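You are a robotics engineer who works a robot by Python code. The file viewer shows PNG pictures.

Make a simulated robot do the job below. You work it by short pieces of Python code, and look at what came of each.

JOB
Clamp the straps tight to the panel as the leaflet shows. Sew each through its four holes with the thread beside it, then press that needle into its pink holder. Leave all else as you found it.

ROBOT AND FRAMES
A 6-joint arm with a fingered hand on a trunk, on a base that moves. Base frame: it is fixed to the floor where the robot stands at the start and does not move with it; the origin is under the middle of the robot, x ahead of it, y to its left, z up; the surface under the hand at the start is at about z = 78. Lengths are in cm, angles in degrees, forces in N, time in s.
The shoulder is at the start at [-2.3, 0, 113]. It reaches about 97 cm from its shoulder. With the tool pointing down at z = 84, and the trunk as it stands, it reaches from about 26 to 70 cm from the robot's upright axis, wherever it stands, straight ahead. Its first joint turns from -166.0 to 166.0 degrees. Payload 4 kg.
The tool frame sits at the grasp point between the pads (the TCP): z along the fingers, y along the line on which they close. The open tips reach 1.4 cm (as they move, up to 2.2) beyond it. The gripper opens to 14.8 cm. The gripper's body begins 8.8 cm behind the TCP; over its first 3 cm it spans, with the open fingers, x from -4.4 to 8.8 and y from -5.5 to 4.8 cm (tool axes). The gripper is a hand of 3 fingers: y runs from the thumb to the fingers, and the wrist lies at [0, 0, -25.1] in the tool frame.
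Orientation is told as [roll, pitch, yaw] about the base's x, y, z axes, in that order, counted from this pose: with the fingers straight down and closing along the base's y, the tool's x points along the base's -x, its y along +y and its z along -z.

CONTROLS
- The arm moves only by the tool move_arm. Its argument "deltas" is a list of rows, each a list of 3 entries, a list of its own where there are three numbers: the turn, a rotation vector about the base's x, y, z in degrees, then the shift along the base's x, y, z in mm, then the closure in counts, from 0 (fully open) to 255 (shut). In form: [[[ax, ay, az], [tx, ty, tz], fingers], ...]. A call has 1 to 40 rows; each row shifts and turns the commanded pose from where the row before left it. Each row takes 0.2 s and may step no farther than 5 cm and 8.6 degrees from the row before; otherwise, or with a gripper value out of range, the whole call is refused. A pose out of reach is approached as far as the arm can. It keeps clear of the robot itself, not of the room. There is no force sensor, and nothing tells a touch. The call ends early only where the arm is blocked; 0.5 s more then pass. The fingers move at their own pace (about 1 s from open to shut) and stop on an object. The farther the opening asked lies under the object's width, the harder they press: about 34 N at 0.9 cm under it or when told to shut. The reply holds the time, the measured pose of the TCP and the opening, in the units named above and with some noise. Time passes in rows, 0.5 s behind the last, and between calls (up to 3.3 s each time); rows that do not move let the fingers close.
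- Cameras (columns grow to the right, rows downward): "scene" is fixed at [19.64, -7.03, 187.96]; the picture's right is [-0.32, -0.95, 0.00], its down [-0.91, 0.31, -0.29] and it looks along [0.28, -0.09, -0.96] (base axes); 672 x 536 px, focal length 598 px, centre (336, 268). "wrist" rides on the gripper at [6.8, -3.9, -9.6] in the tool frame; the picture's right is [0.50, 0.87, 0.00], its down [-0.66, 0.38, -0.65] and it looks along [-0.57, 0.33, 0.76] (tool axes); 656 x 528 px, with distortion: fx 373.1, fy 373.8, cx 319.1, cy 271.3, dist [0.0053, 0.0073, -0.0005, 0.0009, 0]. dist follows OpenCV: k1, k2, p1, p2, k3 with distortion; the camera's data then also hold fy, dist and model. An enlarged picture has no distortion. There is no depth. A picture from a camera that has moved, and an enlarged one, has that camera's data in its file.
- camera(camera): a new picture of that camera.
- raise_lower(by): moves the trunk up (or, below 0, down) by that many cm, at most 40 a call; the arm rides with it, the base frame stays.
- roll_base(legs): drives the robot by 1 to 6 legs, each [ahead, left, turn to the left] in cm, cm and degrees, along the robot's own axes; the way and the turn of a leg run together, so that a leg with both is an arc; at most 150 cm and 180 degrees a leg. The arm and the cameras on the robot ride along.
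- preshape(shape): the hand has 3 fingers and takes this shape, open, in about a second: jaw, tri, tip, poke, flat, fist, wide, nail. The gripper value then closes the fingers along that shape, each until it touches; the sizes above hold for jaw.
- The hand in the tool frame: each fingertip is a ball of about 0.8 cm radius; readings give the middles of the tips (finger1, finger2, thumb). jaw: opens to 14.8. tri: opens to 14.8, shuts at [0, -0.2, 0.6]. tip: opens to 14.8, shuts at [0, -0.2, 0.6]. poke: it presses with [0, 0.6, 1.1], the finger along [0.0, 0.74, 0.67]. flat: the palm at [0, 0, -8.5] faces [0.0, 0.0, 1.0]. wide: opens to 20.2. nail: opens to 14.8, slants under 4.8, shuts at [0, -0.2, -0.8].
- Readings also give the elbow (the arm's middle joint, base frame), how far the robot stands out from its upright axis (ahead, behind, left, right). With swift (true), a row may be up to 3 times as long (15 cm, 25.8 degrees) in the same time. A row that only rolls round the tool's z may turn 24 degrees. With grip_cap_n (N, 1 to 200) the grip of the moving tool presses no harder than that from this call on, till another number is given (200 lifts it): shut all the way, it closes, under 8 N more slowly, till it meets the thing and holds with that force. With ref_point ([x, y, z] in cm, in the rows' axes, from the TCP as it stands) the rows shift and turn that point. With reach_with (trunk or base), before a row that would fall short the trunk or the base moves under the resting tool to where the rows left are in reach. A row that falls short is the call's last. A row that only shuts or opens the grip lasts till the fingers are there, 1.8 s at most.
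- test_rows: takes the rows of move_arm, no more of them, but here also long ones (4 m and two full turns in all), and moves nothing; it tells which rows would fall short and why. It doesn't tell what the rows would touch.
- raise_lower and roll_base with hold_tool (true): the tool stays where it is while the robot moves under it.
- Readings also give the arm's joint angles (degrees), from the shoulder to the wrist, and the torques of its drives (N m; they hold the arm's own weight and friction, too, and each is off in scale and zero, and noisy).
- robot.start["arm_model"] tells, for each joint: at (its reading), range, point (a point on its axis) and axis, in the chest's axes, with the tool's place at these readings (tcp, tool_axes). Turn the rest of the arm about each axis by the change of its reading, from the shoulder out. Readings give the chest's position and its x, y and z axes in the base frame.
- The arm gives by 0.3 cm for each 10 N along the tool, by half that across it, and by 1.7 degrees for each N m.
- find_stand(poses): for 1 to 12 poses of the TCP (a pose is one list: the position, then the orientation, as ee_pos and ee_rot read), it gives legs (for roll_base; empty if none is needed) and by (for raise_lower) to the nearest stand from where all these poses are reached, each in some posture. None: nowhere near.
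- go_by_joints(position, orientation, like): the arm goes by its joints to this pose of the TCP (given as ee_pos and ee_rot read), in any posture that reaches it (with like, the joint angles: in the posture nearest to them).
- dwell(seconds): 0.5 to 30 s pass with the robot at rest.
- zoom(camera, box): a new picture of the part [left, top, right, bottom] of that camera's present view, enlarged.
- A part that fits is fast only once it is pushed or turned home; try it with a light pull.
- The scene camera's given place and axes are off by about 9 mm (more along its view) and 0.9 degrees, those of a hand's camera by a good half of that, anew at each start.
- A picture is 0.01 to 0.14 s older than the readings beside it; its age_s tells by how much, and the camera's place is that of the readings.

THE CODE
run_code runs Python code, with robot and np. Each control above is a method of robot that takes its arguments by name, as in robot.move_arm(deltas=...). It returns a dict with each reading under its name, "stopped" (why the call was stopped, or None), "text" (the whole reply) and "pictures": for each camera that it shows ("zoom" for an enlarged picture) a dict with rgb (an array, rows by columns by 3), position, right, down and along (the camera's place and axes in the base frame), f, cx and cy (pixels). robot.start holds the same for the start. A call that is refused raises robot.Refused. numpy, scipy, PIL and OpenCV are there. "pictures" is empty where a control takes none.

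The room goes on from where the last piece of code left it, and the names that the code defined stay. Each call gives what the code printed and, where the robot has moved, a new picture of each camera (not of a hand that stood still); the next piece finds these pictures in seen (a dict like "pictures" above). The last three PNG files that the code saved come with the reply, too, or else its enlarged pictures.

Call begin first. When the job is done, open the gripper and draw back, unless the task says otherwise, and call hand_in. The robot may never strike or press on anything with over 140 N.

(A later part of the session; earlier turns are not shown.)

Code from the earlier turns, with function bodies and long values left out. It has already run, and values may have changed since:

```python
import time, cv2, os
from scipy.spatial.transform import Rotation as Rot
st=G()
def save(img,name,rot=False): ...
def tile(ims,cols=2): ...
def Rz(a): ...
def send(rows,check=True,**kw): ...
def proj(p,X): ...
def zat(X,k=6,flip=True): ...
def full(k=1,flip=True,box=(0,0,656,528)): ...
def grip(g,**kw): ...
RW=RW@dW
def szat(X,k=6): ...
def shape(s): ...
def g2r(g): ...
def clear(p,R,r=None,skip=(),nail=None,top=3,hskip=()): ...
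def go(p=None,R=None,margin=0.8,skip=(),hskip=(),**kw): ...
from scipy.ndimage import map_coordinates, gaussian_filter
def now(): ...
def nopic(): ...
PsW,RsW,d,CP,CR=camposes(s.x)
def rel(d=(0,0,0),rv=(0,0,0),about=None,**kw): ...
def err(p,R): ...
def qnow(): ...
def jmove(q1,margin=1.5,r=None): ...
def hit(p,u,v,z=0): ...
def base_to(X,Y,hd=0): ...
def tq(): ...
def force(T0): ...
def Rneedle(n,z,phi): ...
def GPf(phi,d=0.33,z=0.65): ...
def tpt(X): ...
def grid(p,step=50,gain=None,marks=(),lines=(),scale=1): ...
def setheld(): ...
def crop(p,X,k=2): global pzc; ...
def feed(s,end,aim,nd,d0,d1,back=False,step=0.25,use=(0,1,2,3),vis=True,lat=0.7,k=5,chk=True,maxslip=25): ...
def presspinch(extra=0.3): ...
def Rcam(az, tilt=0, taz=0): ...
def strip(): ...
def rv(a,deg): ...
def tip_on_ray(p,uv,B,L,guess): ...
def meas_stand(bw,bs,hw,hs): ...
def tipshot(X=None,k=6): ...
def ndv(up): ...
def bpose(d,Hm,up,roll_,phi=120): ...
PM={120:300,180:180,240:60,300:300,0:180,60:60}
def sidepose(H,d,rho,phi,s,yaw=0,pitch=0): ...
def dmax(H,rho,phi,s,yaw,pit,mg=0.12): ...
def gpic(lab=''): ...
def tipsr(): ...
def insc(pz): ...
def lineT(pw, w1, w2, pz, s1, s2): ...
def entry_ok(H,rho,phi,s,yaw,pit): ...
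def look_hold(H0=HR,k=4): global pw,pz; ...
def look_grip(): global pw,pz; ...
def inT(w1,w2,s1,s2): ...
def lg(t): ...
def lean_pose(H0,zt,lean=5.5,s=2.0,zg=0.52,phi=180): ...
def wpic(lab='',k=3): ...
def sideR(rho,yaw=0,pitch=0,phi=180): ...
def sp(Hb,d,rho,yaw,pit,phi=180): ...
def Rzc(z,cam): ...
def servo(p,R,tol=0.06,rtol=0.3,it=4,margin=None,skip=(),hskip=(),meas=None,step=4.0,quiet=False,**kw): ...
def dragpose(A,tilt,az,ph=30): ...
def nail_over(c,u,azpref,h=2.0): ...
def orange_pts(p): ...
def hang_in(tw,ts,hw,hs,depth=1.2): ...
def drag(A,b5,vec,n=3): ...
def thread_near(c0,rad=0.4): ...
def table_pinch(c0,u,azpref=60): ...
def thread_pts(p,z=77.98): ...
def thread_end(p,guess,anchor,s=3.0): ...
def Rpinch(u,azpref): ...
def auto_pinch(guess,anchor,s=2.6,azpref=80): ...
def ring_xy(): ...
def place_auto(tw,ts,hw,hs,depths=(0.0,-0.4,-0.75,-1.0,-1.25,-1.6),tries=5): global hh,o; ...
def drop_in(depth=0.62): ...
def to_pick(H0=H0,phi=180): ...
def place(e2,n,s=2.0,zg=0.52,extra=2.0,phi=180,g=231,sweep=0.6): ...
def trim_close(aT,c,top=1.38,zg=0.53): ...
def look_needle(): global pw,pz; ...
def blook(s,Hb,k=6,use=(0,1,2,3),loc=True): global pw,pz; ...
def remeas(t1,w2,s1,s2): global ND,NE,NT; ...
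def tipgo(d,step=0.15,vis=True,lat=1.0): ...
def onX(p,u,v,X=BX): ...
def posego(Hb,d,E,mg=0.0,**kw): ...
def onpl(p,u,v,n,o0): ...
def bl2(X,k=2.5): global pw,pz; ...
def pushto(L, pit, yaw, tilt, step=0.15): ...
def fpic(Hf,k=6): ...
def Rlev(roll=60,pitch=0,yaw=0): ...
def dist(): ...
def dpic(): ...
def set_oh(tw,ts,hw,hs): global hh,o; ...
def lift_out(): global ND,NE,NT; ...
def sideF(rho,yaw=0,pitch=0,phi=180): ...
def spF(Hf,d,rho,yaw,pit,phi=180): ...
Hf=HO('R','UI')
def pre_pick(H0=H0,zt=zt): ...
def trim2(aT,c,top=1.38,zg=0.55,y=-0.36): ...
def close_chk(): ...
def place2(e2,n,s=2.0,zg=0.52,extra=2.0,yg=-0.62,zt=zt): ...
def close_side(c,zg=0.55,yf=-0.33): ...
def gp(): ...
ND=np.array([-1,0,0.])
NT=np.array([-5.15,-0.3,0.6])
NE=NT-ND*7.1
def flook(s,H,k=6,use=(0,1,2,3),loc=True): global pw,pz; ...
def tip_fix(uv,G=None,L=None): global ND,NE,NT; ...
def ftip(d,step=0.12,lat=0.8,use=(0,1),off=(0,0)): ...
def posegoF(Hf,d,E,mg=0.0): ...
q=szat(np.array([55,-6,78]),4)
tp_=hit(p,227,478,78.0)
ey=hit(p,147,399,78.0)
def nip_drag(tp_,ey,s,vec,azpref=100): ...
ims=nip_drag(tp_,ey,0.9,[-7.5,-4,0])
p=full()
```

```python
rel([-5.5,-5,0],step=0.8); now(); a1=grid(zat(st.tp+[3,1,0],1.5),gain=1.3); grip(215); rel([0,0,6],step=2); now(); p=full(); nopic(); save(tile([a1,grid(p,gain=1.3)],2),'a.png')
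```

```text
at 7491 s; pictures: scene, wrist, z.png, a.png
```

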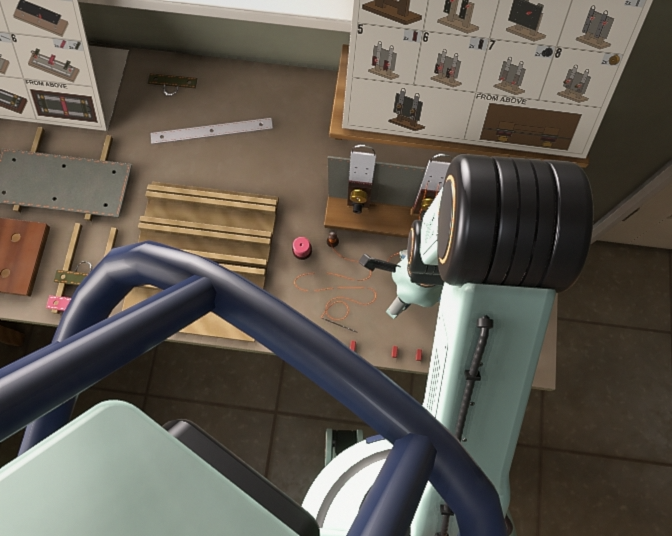

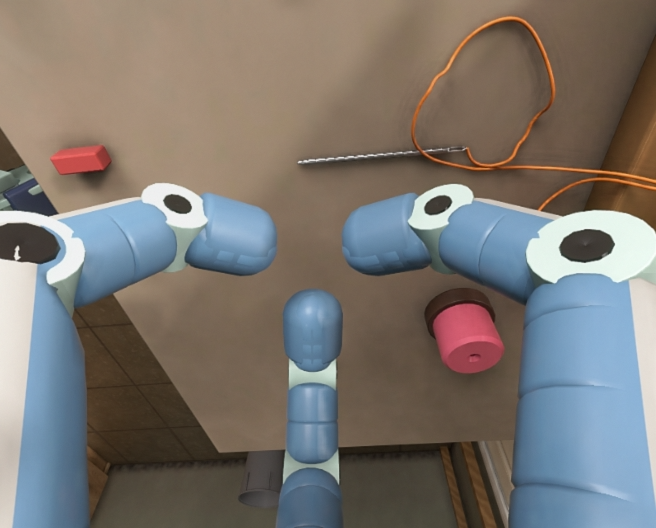

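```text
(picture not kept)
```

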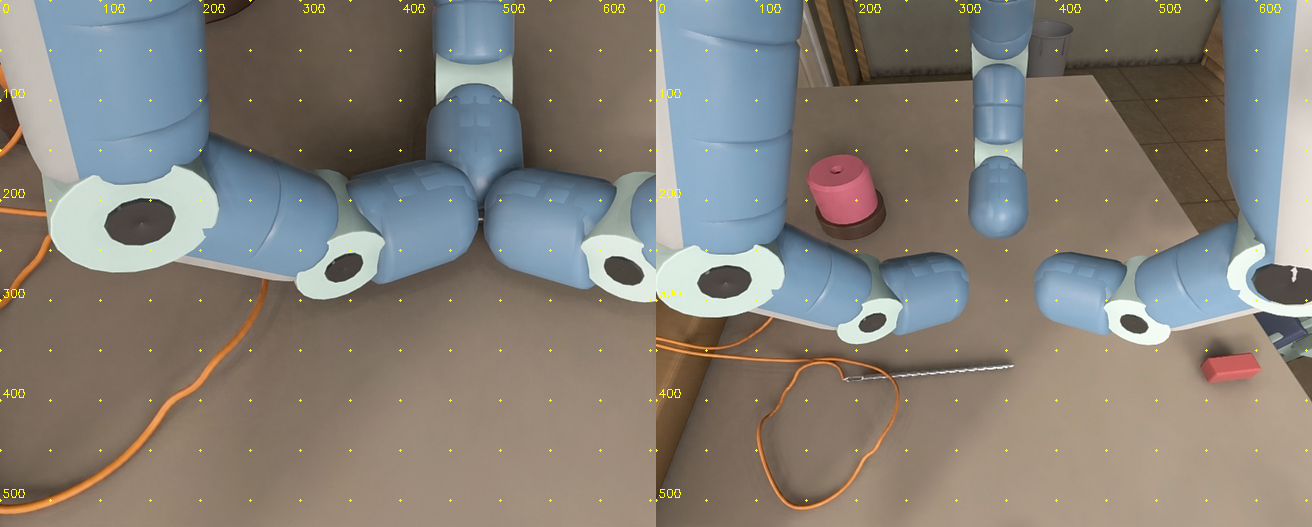

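```python
def needle_px(p,t,e): return hit(p,*t,78.0),hit(p,*e,78.0)
tp_,ey=needle_px(p,(1014-656,366),(843-656,379)); print(tp_.round(2),ey.round(2))
u=(tp_-ey)/np.linalg.norm(tp_-ey); c=ey+u*3.0; R_=Rneedle(u,[0,0,-1],180); g_=GPf(180,0.3,0); cam=R_@CP; print('cam az',np.degrees(np.arctan2(cam[1],cam[0])))
R_,g_=Rpinch(u,100); print(R_.T@u,g_); grip(226,grip_cap_n=5)
go(np.r_[c[:2],81]-R_@g_,R_,quiet=True,margin=0.4); now(); d=c-tpt(g_); rel([d[0],d[1],78.7-st.tp[2]],step=1.0); now(); d=c-tpt(g_); rel([d[0]*0.8,d[1]*0.8,-0.1],step=0.3); now(); a0=grid(zat(c,3),gain=1.3,marks=[c])
presspinch(0.25); rel([0,0,1.5],step=0.5); now(); print(tipsr()); a1=grid(zat(st.tp,1.5),gain=1.3); rel([0,0,3],step=0.8); robot.dwell(seconds=5); now(); print(tipsr()); a2=grid(zat(st.tp,1.5),gain=1.3); nopic(); save(tile([a0,a1,a2],2),'a.png')
```

```text
[47.45 -8.37 78.  ] [54.72 -8.62 78.  ]
cam az 25.398509718300822
[-0.5   -0.866  0.   ] [-0.173  0.1    0.   ]
[51.8  -8.37 77.92]
[51.79 -8.35 77.91] [ 0.6 -0.4  3.6]
[51.79 -8.35 78.04] [[0.48, 0.37, -0.76], [-0.89, 0.38, -0.79], [0.0, -0.51, -0.82]]
([0.63, 0.86, 0.49], [-0.71, -0.75, -0.59])
([0.63, 0.86, 0.49], [-0.71, -0.75, -0.59])
at 7515 s; pictures: scene, wrist, z.png, a.png
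```

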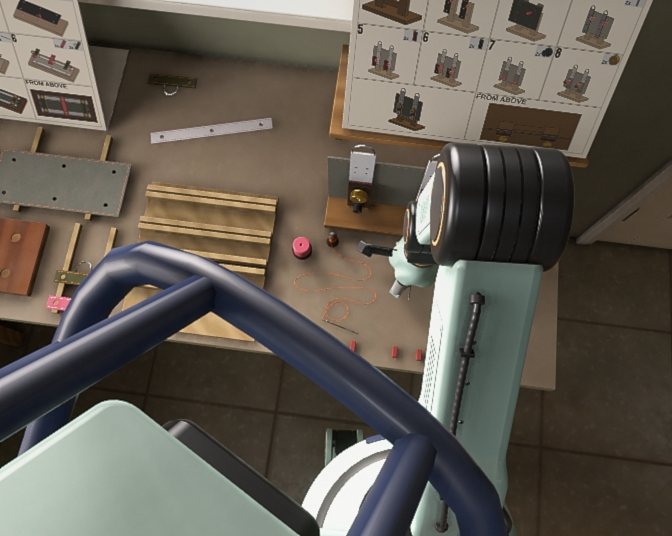

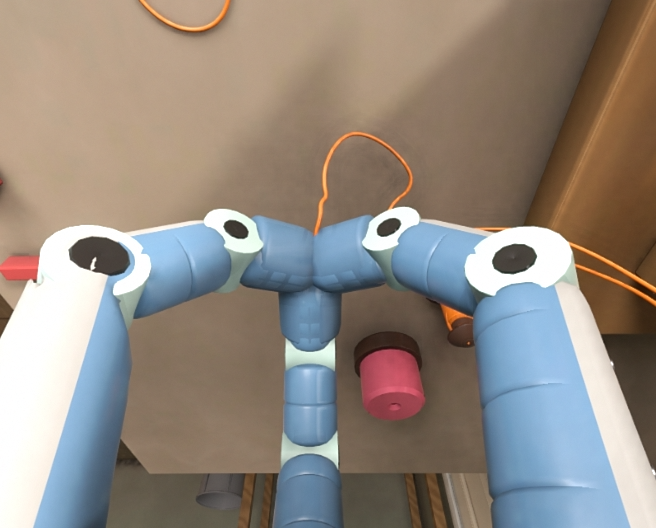

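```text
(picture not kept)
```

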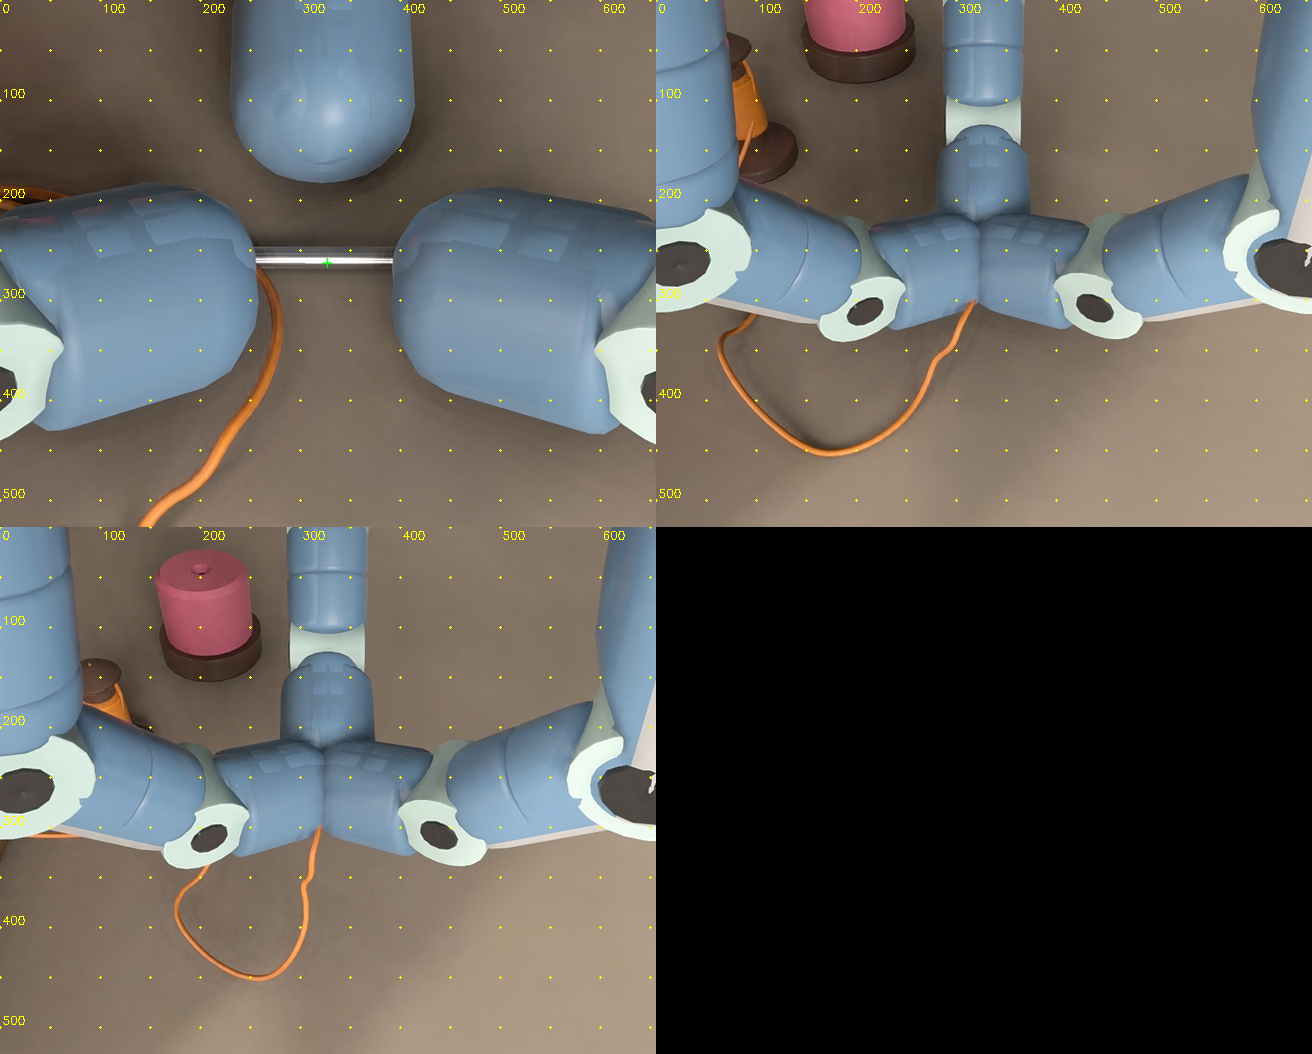

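```python
rel([0,-2,8],step=1.2); rel([0,0,0],[40,0,0],astep=4); now(); print(tipsr(),qnow().round(0)); X=st.tp; pz=crop(szat(X,6),X,1); pw=full(); nopic(); save(tile([grid(pw,gain=1.3),grid(pz,gain=1.3,marks=[st.tp])]),'a.png')
```

```text
([0.63, 0.86, 0.49], [-0.71, -0.75, -0.59]) [ 24.  37. 121.  54.  51. -38.]
at 7524 s; pictures: scene, wrist, z.png, a.png
```

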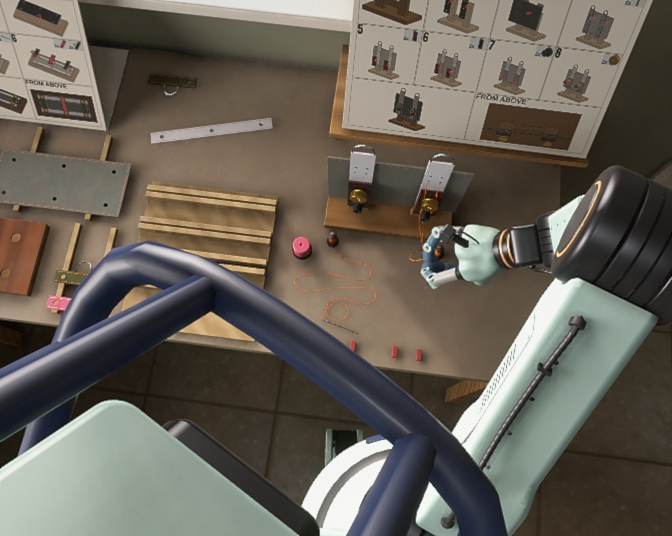

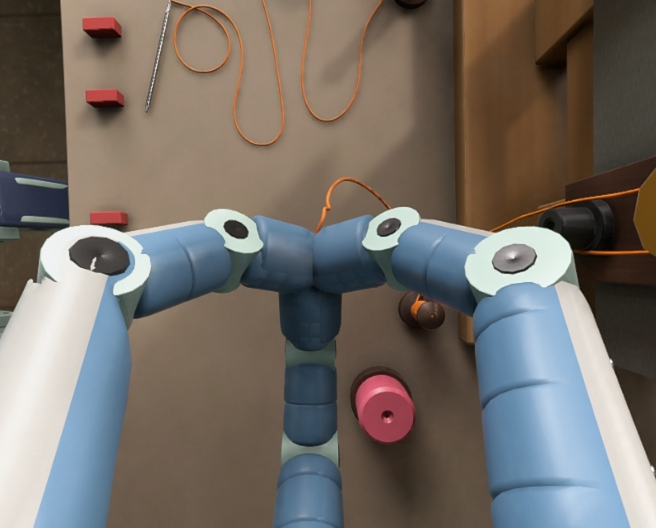

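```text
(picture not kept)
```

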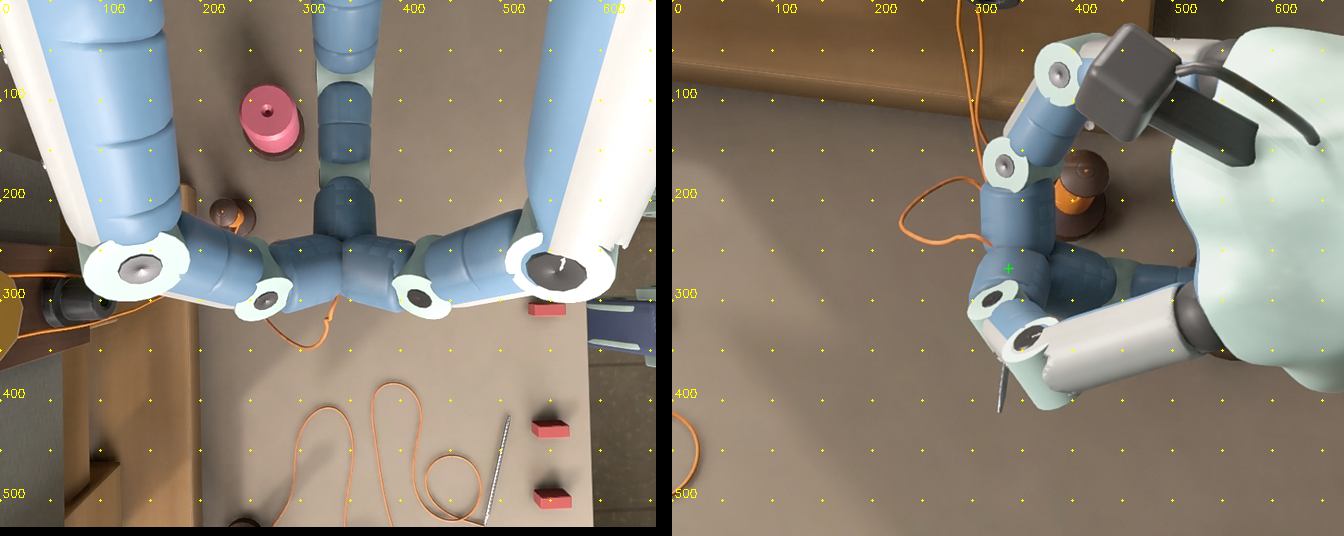

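```python
uT=np.array([-0.5,-0.866,0]); Rd=Rneedle(Rz(-135)@np.array([1.,0,0]),[0,0,-1],240)
go([52,-10,86],Rd,quiet=True,step=1.2,astep=5); go([51,-10.5,80.5],Rd,quiet=True,step=1.2,margin=0.3); go([48.5,-13,78.25],Rd,quiet=True,step=0.5,margin=-1,skip=('table',)); now(); print(st.tp.round(2),tipsr())
grip(222,grip_cap_n=5); rel([0,0,6],step=1.5); now(); p=full(); nopic(); save(grid(p,gain=1.3),'a.png')
```

```text
[ 48.63 -13.09  78.17] ([0.63, 0.86, 0.49], [-0.71, -0.75, -0.59])
at 7539 s; pictures: scene, wrist, z.png, a.png
```

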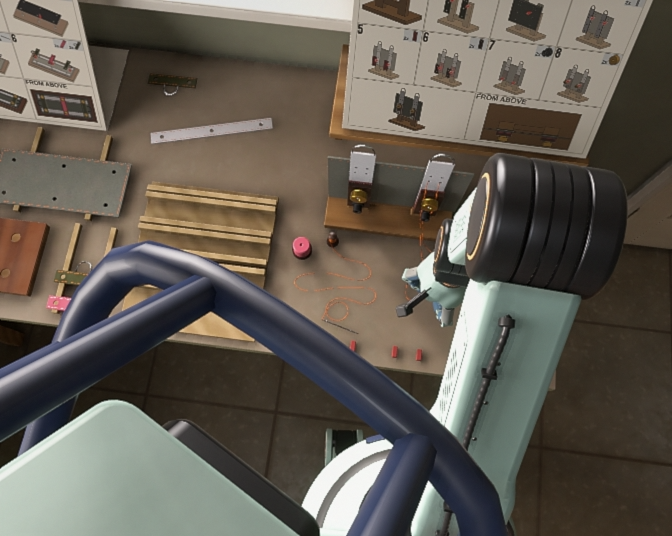

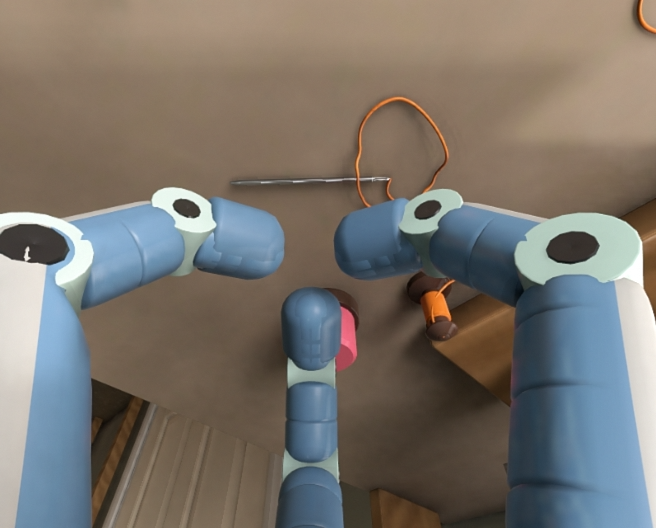

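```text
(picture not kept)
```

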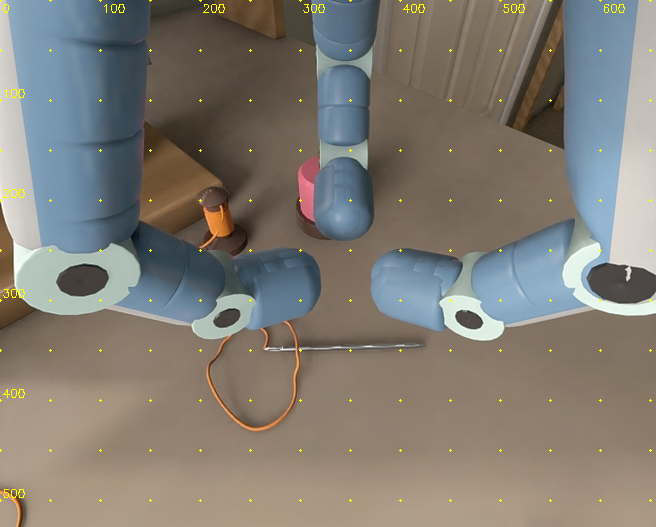

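```python
tp_,ey=needle_px(p,(424,345),(266,349)); print(tp_.round(2),ey.round(2))
go([55,-13,88],quiet=True); base_to(7,-10.7); now(); print(st.tp.round(1))
u=(tp_-ey)/np.linalg.norm(tp_-ey); c=tp_-u*2.2; R_,g_=Rpinch(u,135); go(np.r_[c[:2],84.5],R_,quiet=True); now(); p=full(); nopic(); save(grid(p,gain=1.3,marks=[tp_,ey]),'a.png')
```

```text
[ 46.34 -15.96  78.  ] [ 51.19 -10.78  78.  ]
base [  7.64 -10.76   0.  ] 1.9800000000000004 None
[ 48.1 -12.6  88. ]
at 7549 s; pictures: scene, wrist, z.png, a.png
```

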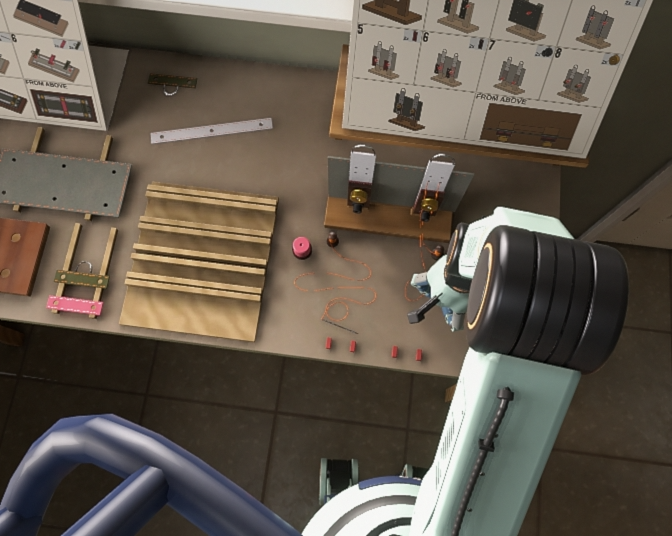

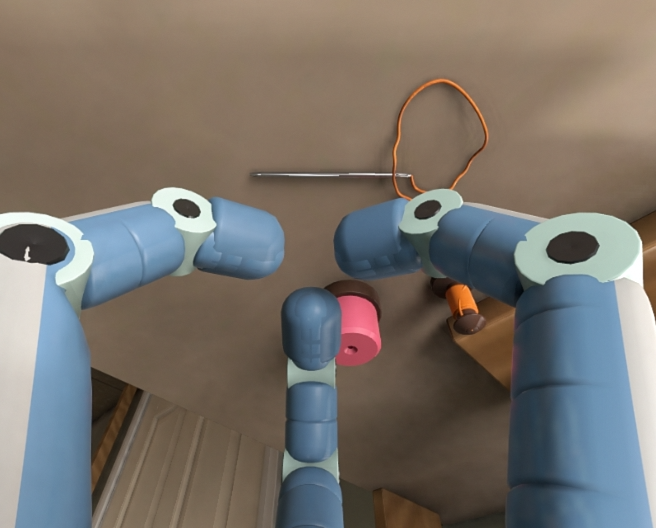

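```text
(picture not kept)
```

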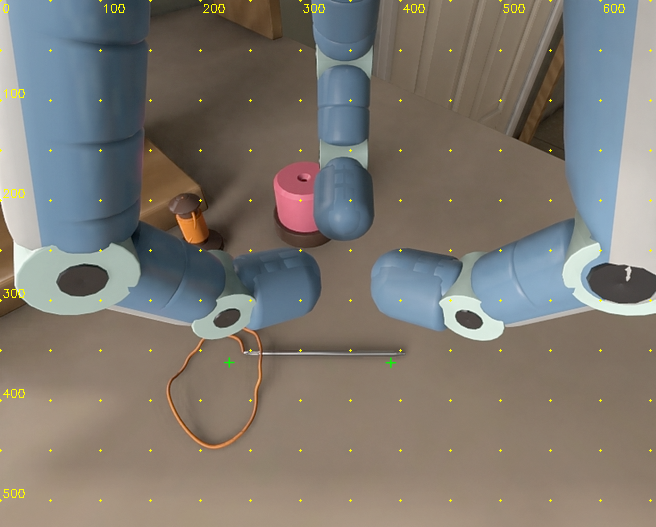

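```python
from scipy.ndimage import median_filter
def find_needle(p,tp_,ey,rng=1.6,z=78.0):
    u=(tp_-ey); u[2]=0; u/=np.linalg.norm(u); v=np.array([-u[1],u[0],0]); c=(tp_+ey)/2; c[2]=z; h=0.04
    A=np.arange(-3.6-rng,3.6+rng,h); B=np.arange(-rng-0.9,rng+0.9,h); P=c+A[None,:,None]*u+B[:,None,None]*v; uv=proj(p,P.reshape(-1,3)).reshape(len(B),len(A),2).astype(np.float32)
    im=cv2.remap(p['rgb'],uv[...,0],uv[...,1],cv2.INTER_LINEAR).astype(np.float32); I=im.mean(2); bg=median_filter(I,size=(21,1)); D=np.abs(I-bg)+np.abs((im[...,0]-im[...,2])-median_filter(im[...,0]-im[...,2],size=(21,1)))
    org=cv2.dilate(((im[...,0]-im[...,2])>55).astype(np.uint8),np.ones((5,5),np.uint8))>0; blue=cv2.dilate((gaussian_filter(im[...,2]-im[...,0],2)>12).astype(np.uint8),np.ones((9,9),np.uint8))>0
    D=np.minimum(D,30); D[org|blue]=6; D=gaussian_filter(D,(1.6,1)); best=(-1,); ia=np.arange(len(A)); n=int(7.1/h)
    for sl in np.arange(-0.3,0.3,0.006):
        rows=(np.arange(len(B))[:,None]+sl*(ia-len(A)/2)[None,:]); S=map_coordinates(D,[rows,np.broadcast_to(ia,rows.shape)],order=1,mode='constant'); C=np.cumsum(S,1); W=C[:,n:]-C[:,:-n]; j,i=np.unravel_index(W.argmax(),W.shape)
        if W[j,i]>best[0]: best=(W[j,i],sl,j,i)
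    w,sl,j,i=best; f=lambda k:c+A[k]*u+(B[j]+sl*(k-len(A)/2)*h)*v
    e,t=f(i),f(i+n); t=(e+t)/2+(t-e)/np.linalg.norm(t-e)*3.55; e=t-(t-e)/np.linalg.norm(t-e)*7.1; print('needle tip',t.round(2),'eye',e.round(2),'score %.1f'%(w/n)); return t,e
tp_,ey=find_needle(p,tp_,ey); a=grid(p,gain=1.3,marks=[tp_,ey]); u=(tp_-ey)/7.1
ims=nip_drag(tp_,ey,2.4,u*3.2,azpref=135); p=full(); tp_,ey=find_needle(p,tp_+u*3.2,ey+u*3.2); nopic(); save(tile([a,grid(p,gain=1.3,marks=[tp_,ey])],2),'a.png')
```

```text
needle tip [ 46.22 -16.7   78.  ] eye [ 51.07 -11.52  78.  ] score 25.4
[ 47.63 -14.77  78.07]
[ 47.71 -14.72  77.97] [-0.3 -0.2  5.6]
[ 47.77 -14.79  77.91] [[0.72, 0.41, -0.83], [-0.7, 0.39, -0.88], [0.06, -0.76, -0.9]]
needle tip [ 44.54 -19.02  78.  ] eye [ 48.81 -13.35  78.  ] score 25.4
at 7570 s; pictures: scene, wrist, z.png, a.png
```

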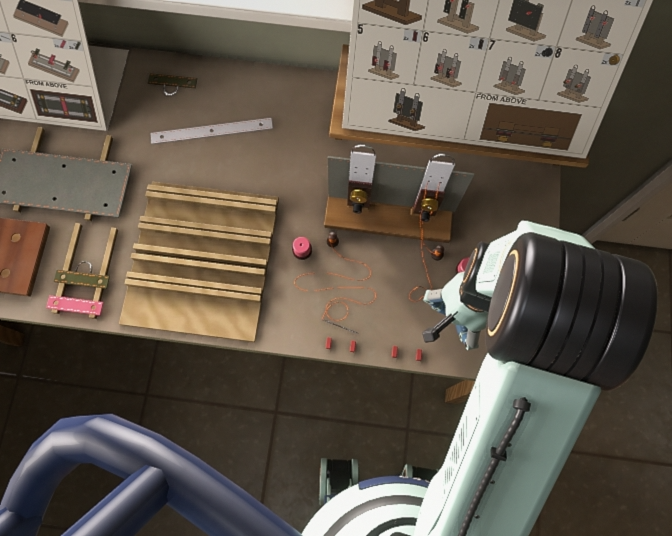

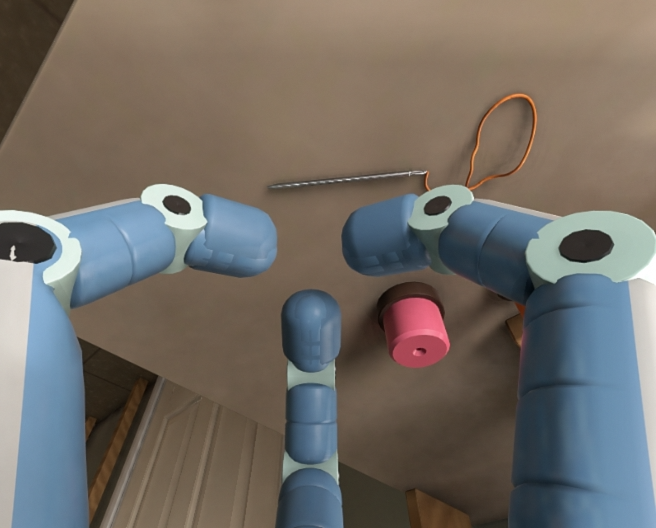

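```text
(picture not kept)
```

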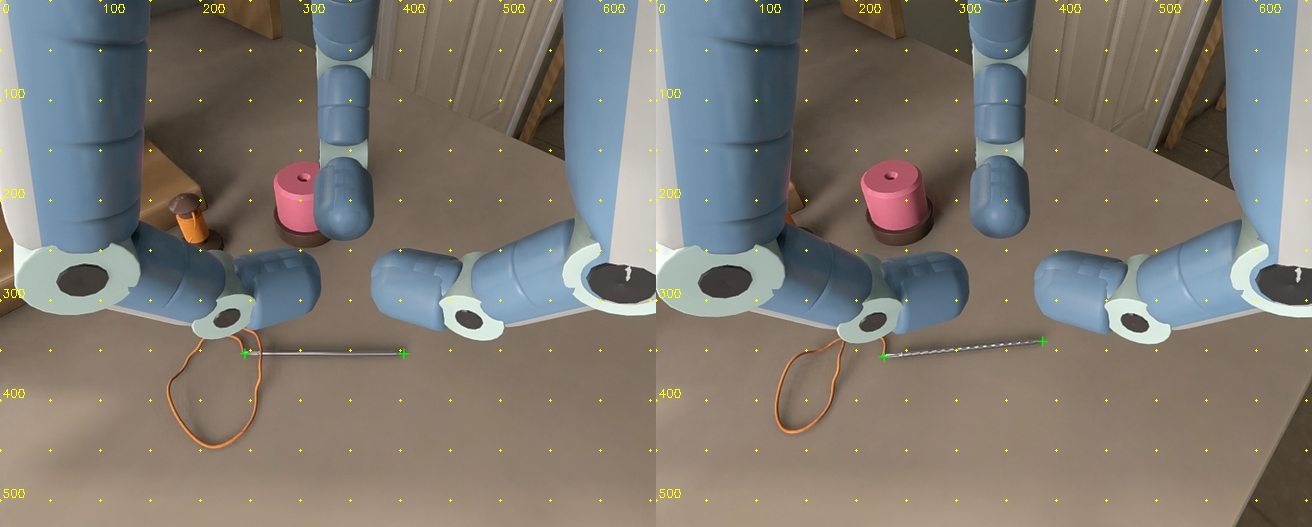

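```python
def pick_needle(tp_,ey,s=2.0,phi=180,press=0.25,cap=5):
    global NT,ND,NE
    grip(222,grip_cap_n=cap); g_=GPf(PM[phi],0.22,0)
    for hz in (84.5,82.5):
        u=(tp_-ey)/7.1; c=ey+u*s; R_=Rneedle(u,[0,0,-1],phi); go(np.r_[c[:2],hz]-R_@g_,R_,quiet=True,margin=0.4); now(); tp_,ey=find_needle(full(),tp_,ey,rng=1.2)
    u=(tp_-ey)/7.1; c=ey+u*s; R_=Rneedle(u,[0,0,-1],phi); d,rv_=err(np.r_[c[:2],78.8]-R_@g_,R_); cl=clear(np.r_[c[:2],78],R_,skip=('table',)); assert cl[0][0]>0.2,cl
    rel(d,rv_,step=1.0); grip(228); now(); d=c-tpt(g_); rel([d[0]*0.8,d[1]*0.8,-0.15],step=0.3); now(); a0=grid(zat(c,2.5),gain=1.3,marks=[c,ey]); 
    T0=tq(); rel([0,0,78.02-st.tp[2]],step=0.2); rel([0,0,-press],step=0.12); now(); print(st.tp.round(2),force(T0).round(1)); tpT=st.tR.T@(tp_-st.tp); uT=st.tR.T@u
    grip(255,grip_cap_n=cap); robot.dwell(seconds=0.5); rel([0,0,1.6],step=0.5); rel([0,0,4],step=1); now(); print(tipsr())
    ND=uT; NT=np.array([tpT[0],tpT[1],-0.1]); NE=NT-ND*7.1; setheld(); return [a0,grid(zat(tpt(NT-ND*3),2),gain=1.3,marks=[tpt(NT),tpt(NE)])]
ims=pick_needle(tp_,ey); nopic(); save(tile(ims,2),'a.png'); print(qnow().round(0))
```

```text
needle tip [ 45.16 -18.81  78.  ] eye [ 49.3  -13.04  78.  ] score 16.9
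needle tip [ 45.47 -19.    78.  ] eye [ 49.5  -13.16  78.  ] score 13.6
[ 48.48 -14.87  78.09] [-0.2 -1.1  2.3]
([0.77, 0.86, 0.66], [-0.72, -0.73, -0.73])
[  8.  38. 120.   3.  17.  26.]
at 7591 s; pictures: scene, wrist, z.png, a.png
```

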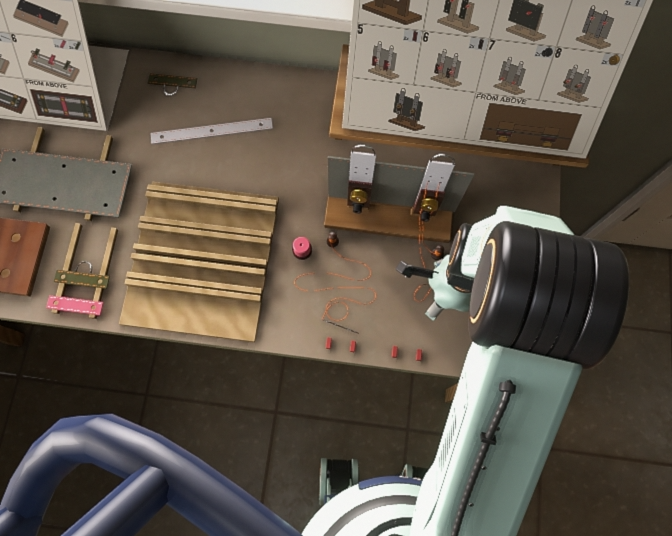

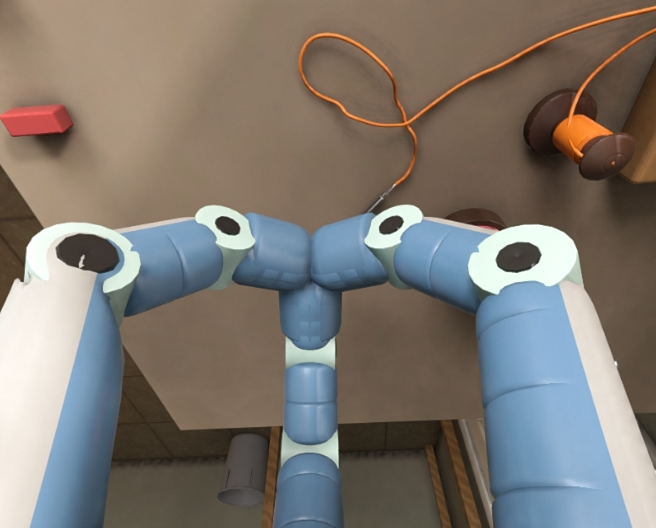

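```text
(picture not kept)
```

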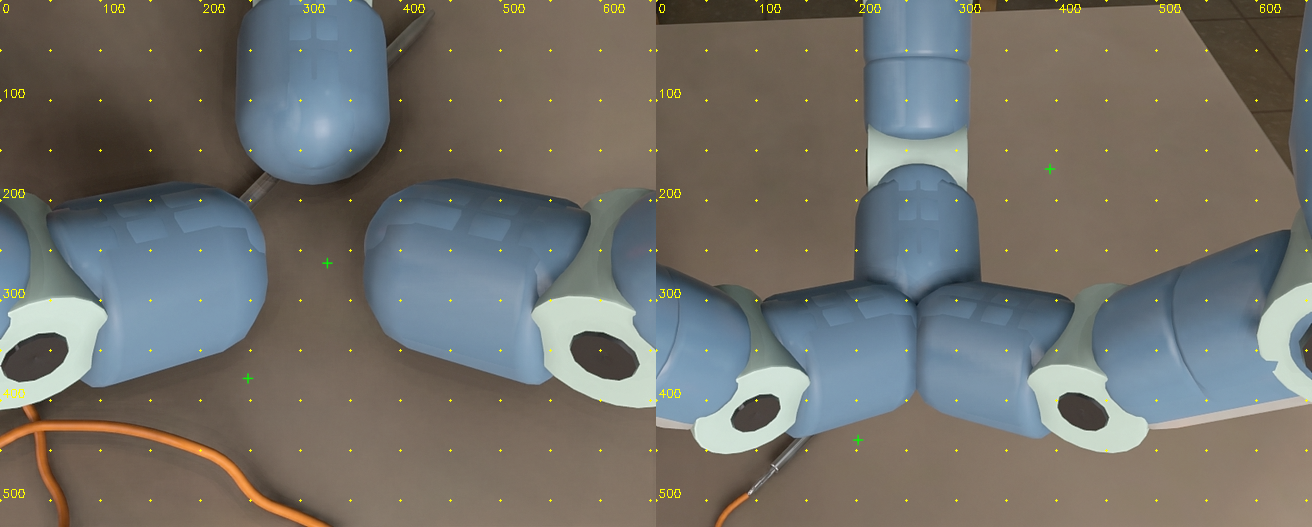

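```python
st.held=None; grip(195); rel([0,0,3],step=2); now(); p=full(); tp_,ey=find_needle(p,np.array([46.8,-19.8,78]),np.array([50.4,-13.8,78]),rng=2); t0=st.last['time'] if 'time' in st.last else None; print([k for k in st.last.keys()][:8])
robot.dwell(seconds=2); now(); p=full(); tp_,ey=find_needle(p,tp_,ey); nopic(); save(grid(p,gain=1.3,marks=[tp_,ey]),'a.png')
```

```text
needle tip [ 47.6  -20.93  78.  ] eye [ 52.4 -15.7  78. ] score 20.1
['stopped', 'text', 't', 'ee_pos', 'ee_rot', 'grip_width', 'shape', 'fingertips']
needle tip [ 47.86 -20.98  78.  ] eye [ 52.66 -15.74  78.  ] score 20.8
at 7601 s; pictures: scene, wrist, z.png, a.png
```

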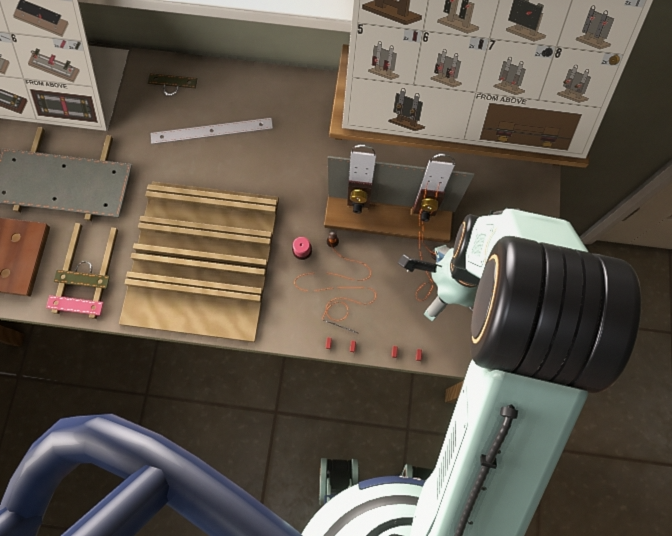

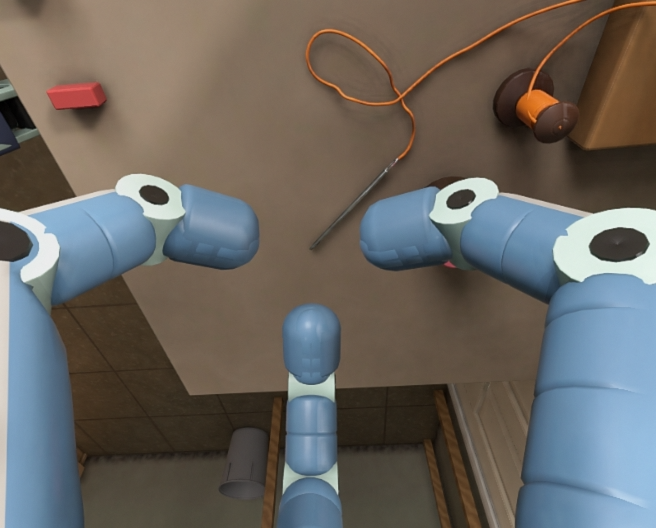

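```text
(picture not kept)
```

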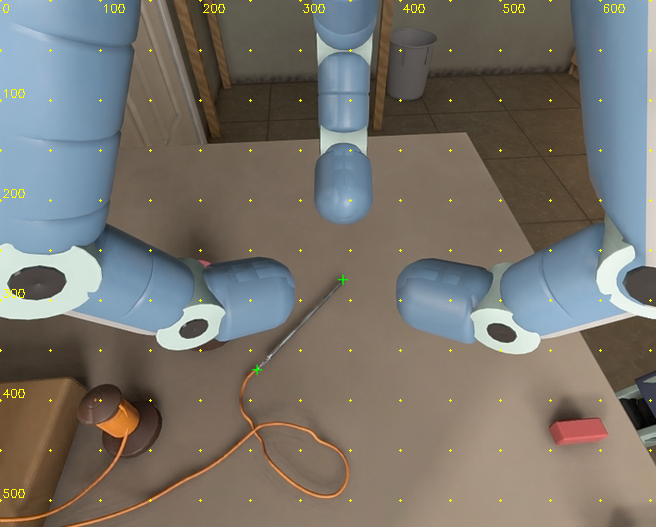

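```python
def pick2(tp_,ey,s=2.0,phi=180,cap=5,g=212,lead=2.6,hz=85.5):
    global NT,ND,NE
    g_=GPf(PM[phi],0.22,0); grip(200,grip_cap_n=cap); now(); tp_,ey=find_needle(full(),tp_,ey,rng=1.5); t1=st.last['t']; u=(tp_-ey)/7.1; c1=ey+u*s
    R_=Rneedle(u,[0,0,-1],phi); go(np.r_[c1[:2],hz]-R_@g_,R_,quiet=True,margin=0.4); now(); t2=st.last['t']; p=full(); tp_,ey=find_needle(p,tp_,ey,rng=1.2)
    u=(tp_-ey)/7.1; c=ey+u*s; v=(c-c1)/(t2-t1); v-=u*(v@u); print('v',v.round(3)); c=c+v*lead; R_=Rneedle(u,[0,0,-1],phi); tgt=np.r_[c[:2],78.0]-R_@g_
    cl=clear(tgt,R_,r=g2r(g),skip=('table',)); print(cl[0]); assert cl[0][0]>0.0,cl
    d,rv_=err(tgt+[0,0,0.7],R_); n_=4; rows=[[list(RW@rv_/n_),list(RW@d*10/n_),g] for k in range(n_)]+[[[0,0,0],[0,0,-3.2],g]]*3+[[[0,0,0],[0,0,0],g]]+[[[0,0,0],[0,0,0],255]]
    send(rows,check=False); now(); print(st.tp.round(2),(st.tp-tgt).round(2),tipsr()); tpT=st.tR.T@(tp_+v*lead-st.tp); uT=st.tR.T@u
    robot.dwell(seconds=0.5); rel([0,0,1.6],step=0.5); rel([0,0,4],step=1); now(); print(tipsr())
    ND=Rz(phi)@np.array([1.,0,0]); NT=g_+ND*(tpT@ND)+[0,0,-0.1]; NE=NT-ND*7.1; setheld(); return [grid(p,gain=1.3,marks=[tp_,ey,c]),grid(zat(tpt(NT-ND*3),2),gain=1.3,marks=[tpt(NT),tpt(NE)])]
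ims=pick2(tp_+[0.3,-0.2,0],ey+[0.3,-0.2,0]); nopic(); save(tile(ims,2),'a.png'); print(qnow().round(0))
```

```text
needle tip [ 48.46 -21.4   78.  ] eye [ 53.41 -16.31  78.  ] score 14.6
needle tip [ 49.08 -20.91  78.  ] eye [ 54.03 -15.82  78.  ] score 19.4
v [ 0.034 -0.033  0.   ]
(-0.78, 'holdR', 'f1tip')
Traceback (most recent call last):
  File "code595", line 11, in <module>
    ims=pick2(tp_+[0.3,-0.2,0],ey+[0.3,-0.2,0]); nopic(); save(tile(ims,2),'a.png'); print(qnow().round(0))
  File "code595", line 6, in pick2
    cl=clear(tgt,R_,r=g2r(g),skip=('table',)); print(cl[0]); assert cl[0][0]>0.0,cl
                                                                    ^^^^^^^^^^^^
AssertionError: [(-0.78, 'holdR', 'f1tip'), (1.01, 'spoolR', 'f11'), (2.13, 'jigbase', 'f11')]
at 7608 s; pictures: scene, wrist, 10712_zoom.png, 10717_zoom.png
```

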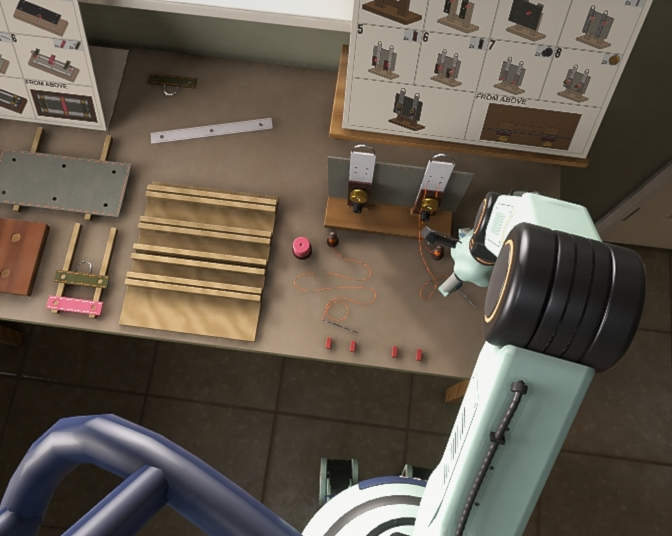

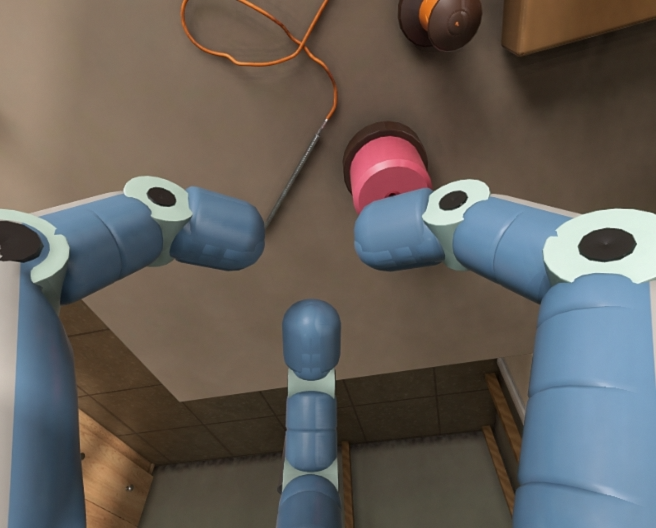

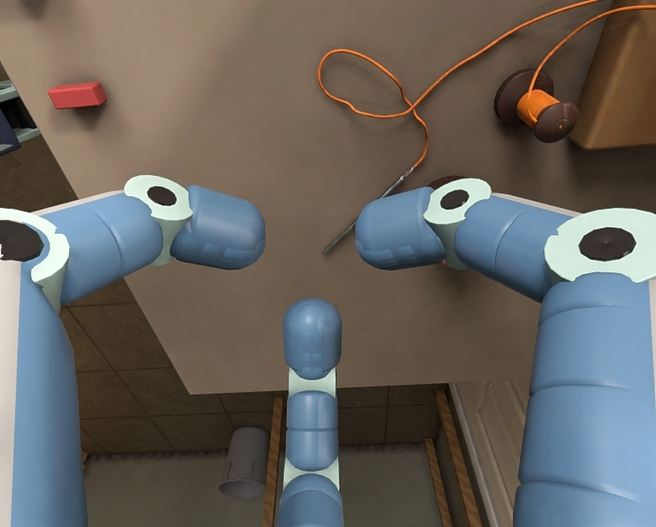

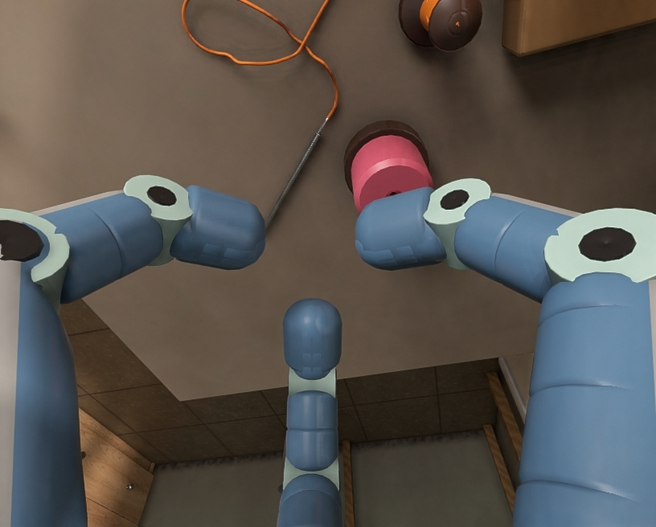

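```python
def best_phi(tp_,ey,s,g=216):
    u=(tp_-ey)/np.linalg.norm(tp_-ey); c=ey+u*s; out=[]
    for ph in range(0,360,60):
        R_=Rneedle(u,[0,0,-1],ph); tgt=np.r_[c[:2],78.0]-R_@GPf(PM[ph],0.22,0); ang=np.linalg.norm(Rot.from_matrix(R_@st.tR.T).as_rotvec(degrees=True))
        out.append((min(clear(tgt,R_,r=g2r(g),skip=('table',))[0][0],1.0)-ang/200,ph))
    return max(out)[1]
def regrip(pos,az,s=2.0,phi=180,cap=5,g=216,via=None):
    # lay the held needle with its eye at pos, pointing to azimuth az, then pinch again at s from the eye
    global NT,ND,NE
    u=Rz(az)@np.array([1.,0,0]); ph0=np.degrees(np.arctan2(ND[1],ND[0])); R0_=Rneedle(u,[0,0,-1],ph0); P=np.r_[pos[:2],0]-R0_@NE; st.held=None
    go(np.r_[(P+u*(-2.0))[:2],82],R0_,quiet=True,margin=0.3,step=1.5,astep=6); go(np.r_[P[:2],78.7],R0_,quiet=True,margin=0.2,skip=('table',),step=0.8); now(); rel([0,0,78.2-st.tp[2]],step=0.3); now()
    e=tpt(NE); c=e+u*s; R_=Rneedle(u,[0,0,-1],phi); g_=GPf(PM[phi],0.22,0); tgt=np.r_[c[:2],78.0]-R_@g_; cl=clear(tgt,R_,r=g2r(g),skip=('table',)); assert cl[0][0]>0,cl
    d,rv_=err(tgt+[0,0,0.7],R_); n_=int(max(3,np.linalg.norm(rv_)//8+1)); Z=[0,0,0]
    rows=[[Z,Z,g],[Z,[0,0,6],g]]+[[list(RW@rv_/n_),list(RW@(d-[0,0,0.6])*10/n_),g] for k in range(n_)]+[[Z,[0,0,-3.2],g]]*3+[[Z,Z,g],[Z,Z,255]]
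    send(rows,check=False,grip_cap_n=cap); now(); print(st.tp.round(2),(st.tp-tgt).round(2),tipsr()); tpT=st.tR.T@(e+u*7.1-st.tp)
    robot.dwell(seconds=0.5); rel([0,0,1.6],step=0.5); rel([0,0,4],step=1); now(); print(tipsr())
    ND=Rz(phi)@np.array([1.,0,0]); NT=g_+ND*(tpT@ND)+[0,0,-0.1]; NE=NT-ND*7.1; setheld(); return [grid(zat(tpt(NT-ND*3),2),gain=1.3,marks=[tpt(NT),tpt(NE)])]
tp_,ey=np.array([49.3,-21.1,78]),np.array([54.1,-15.9,78]); ph=best_phi(tp_,ey,5.2); print(ph)
ims=pick2(tp_,ey,s=5.2,phi=ph,g=216); nopic(); save(tile(ims,2),'a.png'); print(qnow().round(0))
```

```text
120
needle tip [ 49.12 -21.65  78.  ] eye [ 53.93 -16.44  78.  ] score 17.5
needle tip [ 49.14 -21.65  78.  ] eye [ 54.14 -16.61  78.  ] score 23.0
v [ 0.017 -0.017  0.   ]
(1.09, 'holdR', 'f1tip')
[ 50.24 -20.14  78.02] [-0.13  0.04  0.02] ([0.79, 0.82, 0.79], [-0.77, -0.86, -0.79])
([0.77, 0.8, 0.75], [-0.92, -0.9, -0.93])
[ 14.  40. 114.   4.  21.  89.]
at 7623 s; pictures: scene, wrist, z.png, a.png
```

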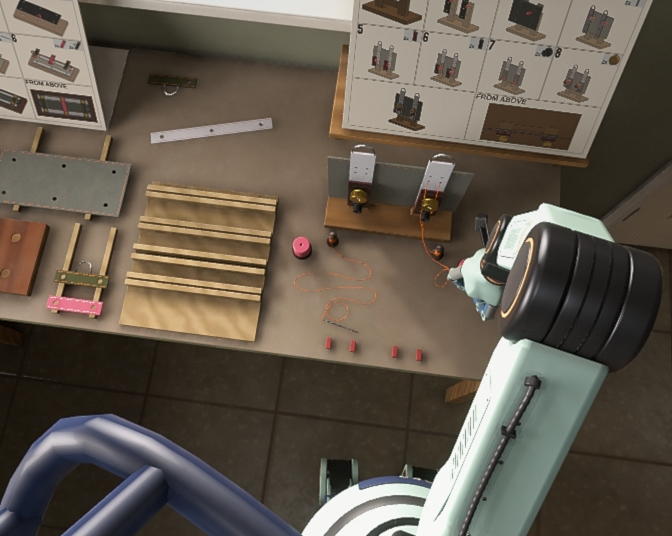

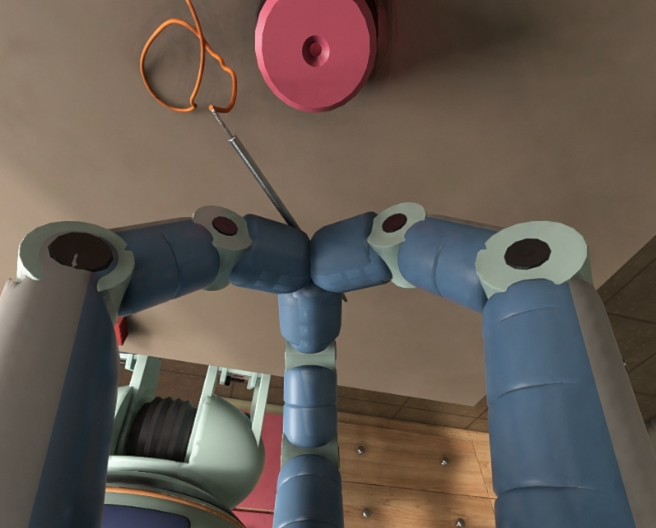

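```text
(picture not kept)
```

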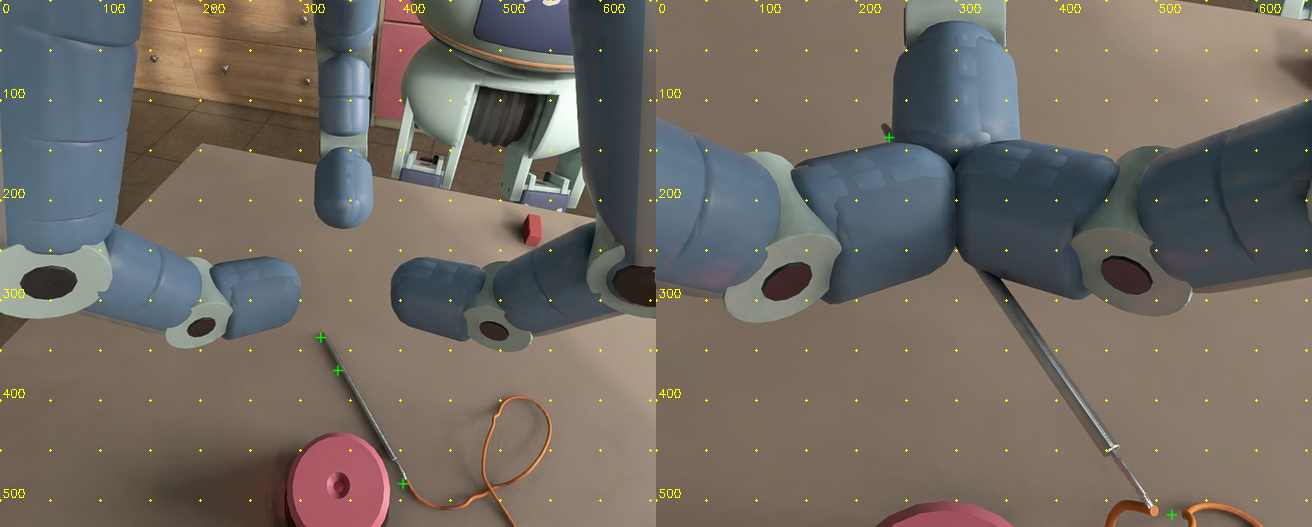

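```python
ims=regrip([47.5,-13.5],-133,s=2.0); nopic(); save(tile(ims,1),'a.png'); print(qnow().round(0),NT.round(2))
```

```text
[ 46.26 -15.13  78.14] [-0.15 -0.06  0.14] ([0.76, 0.83, 0.65], [-0.73, -0.64, -0.72])
([0.72, 0.81, 0.62], [-0.61, -0.63, -0.59])
[  8.  37. 123.   4.  15.  33.] [-4.95 -0.22 -0.1 ]
at 7640 s; pictures: scene, wrist, z.png, a.png
```

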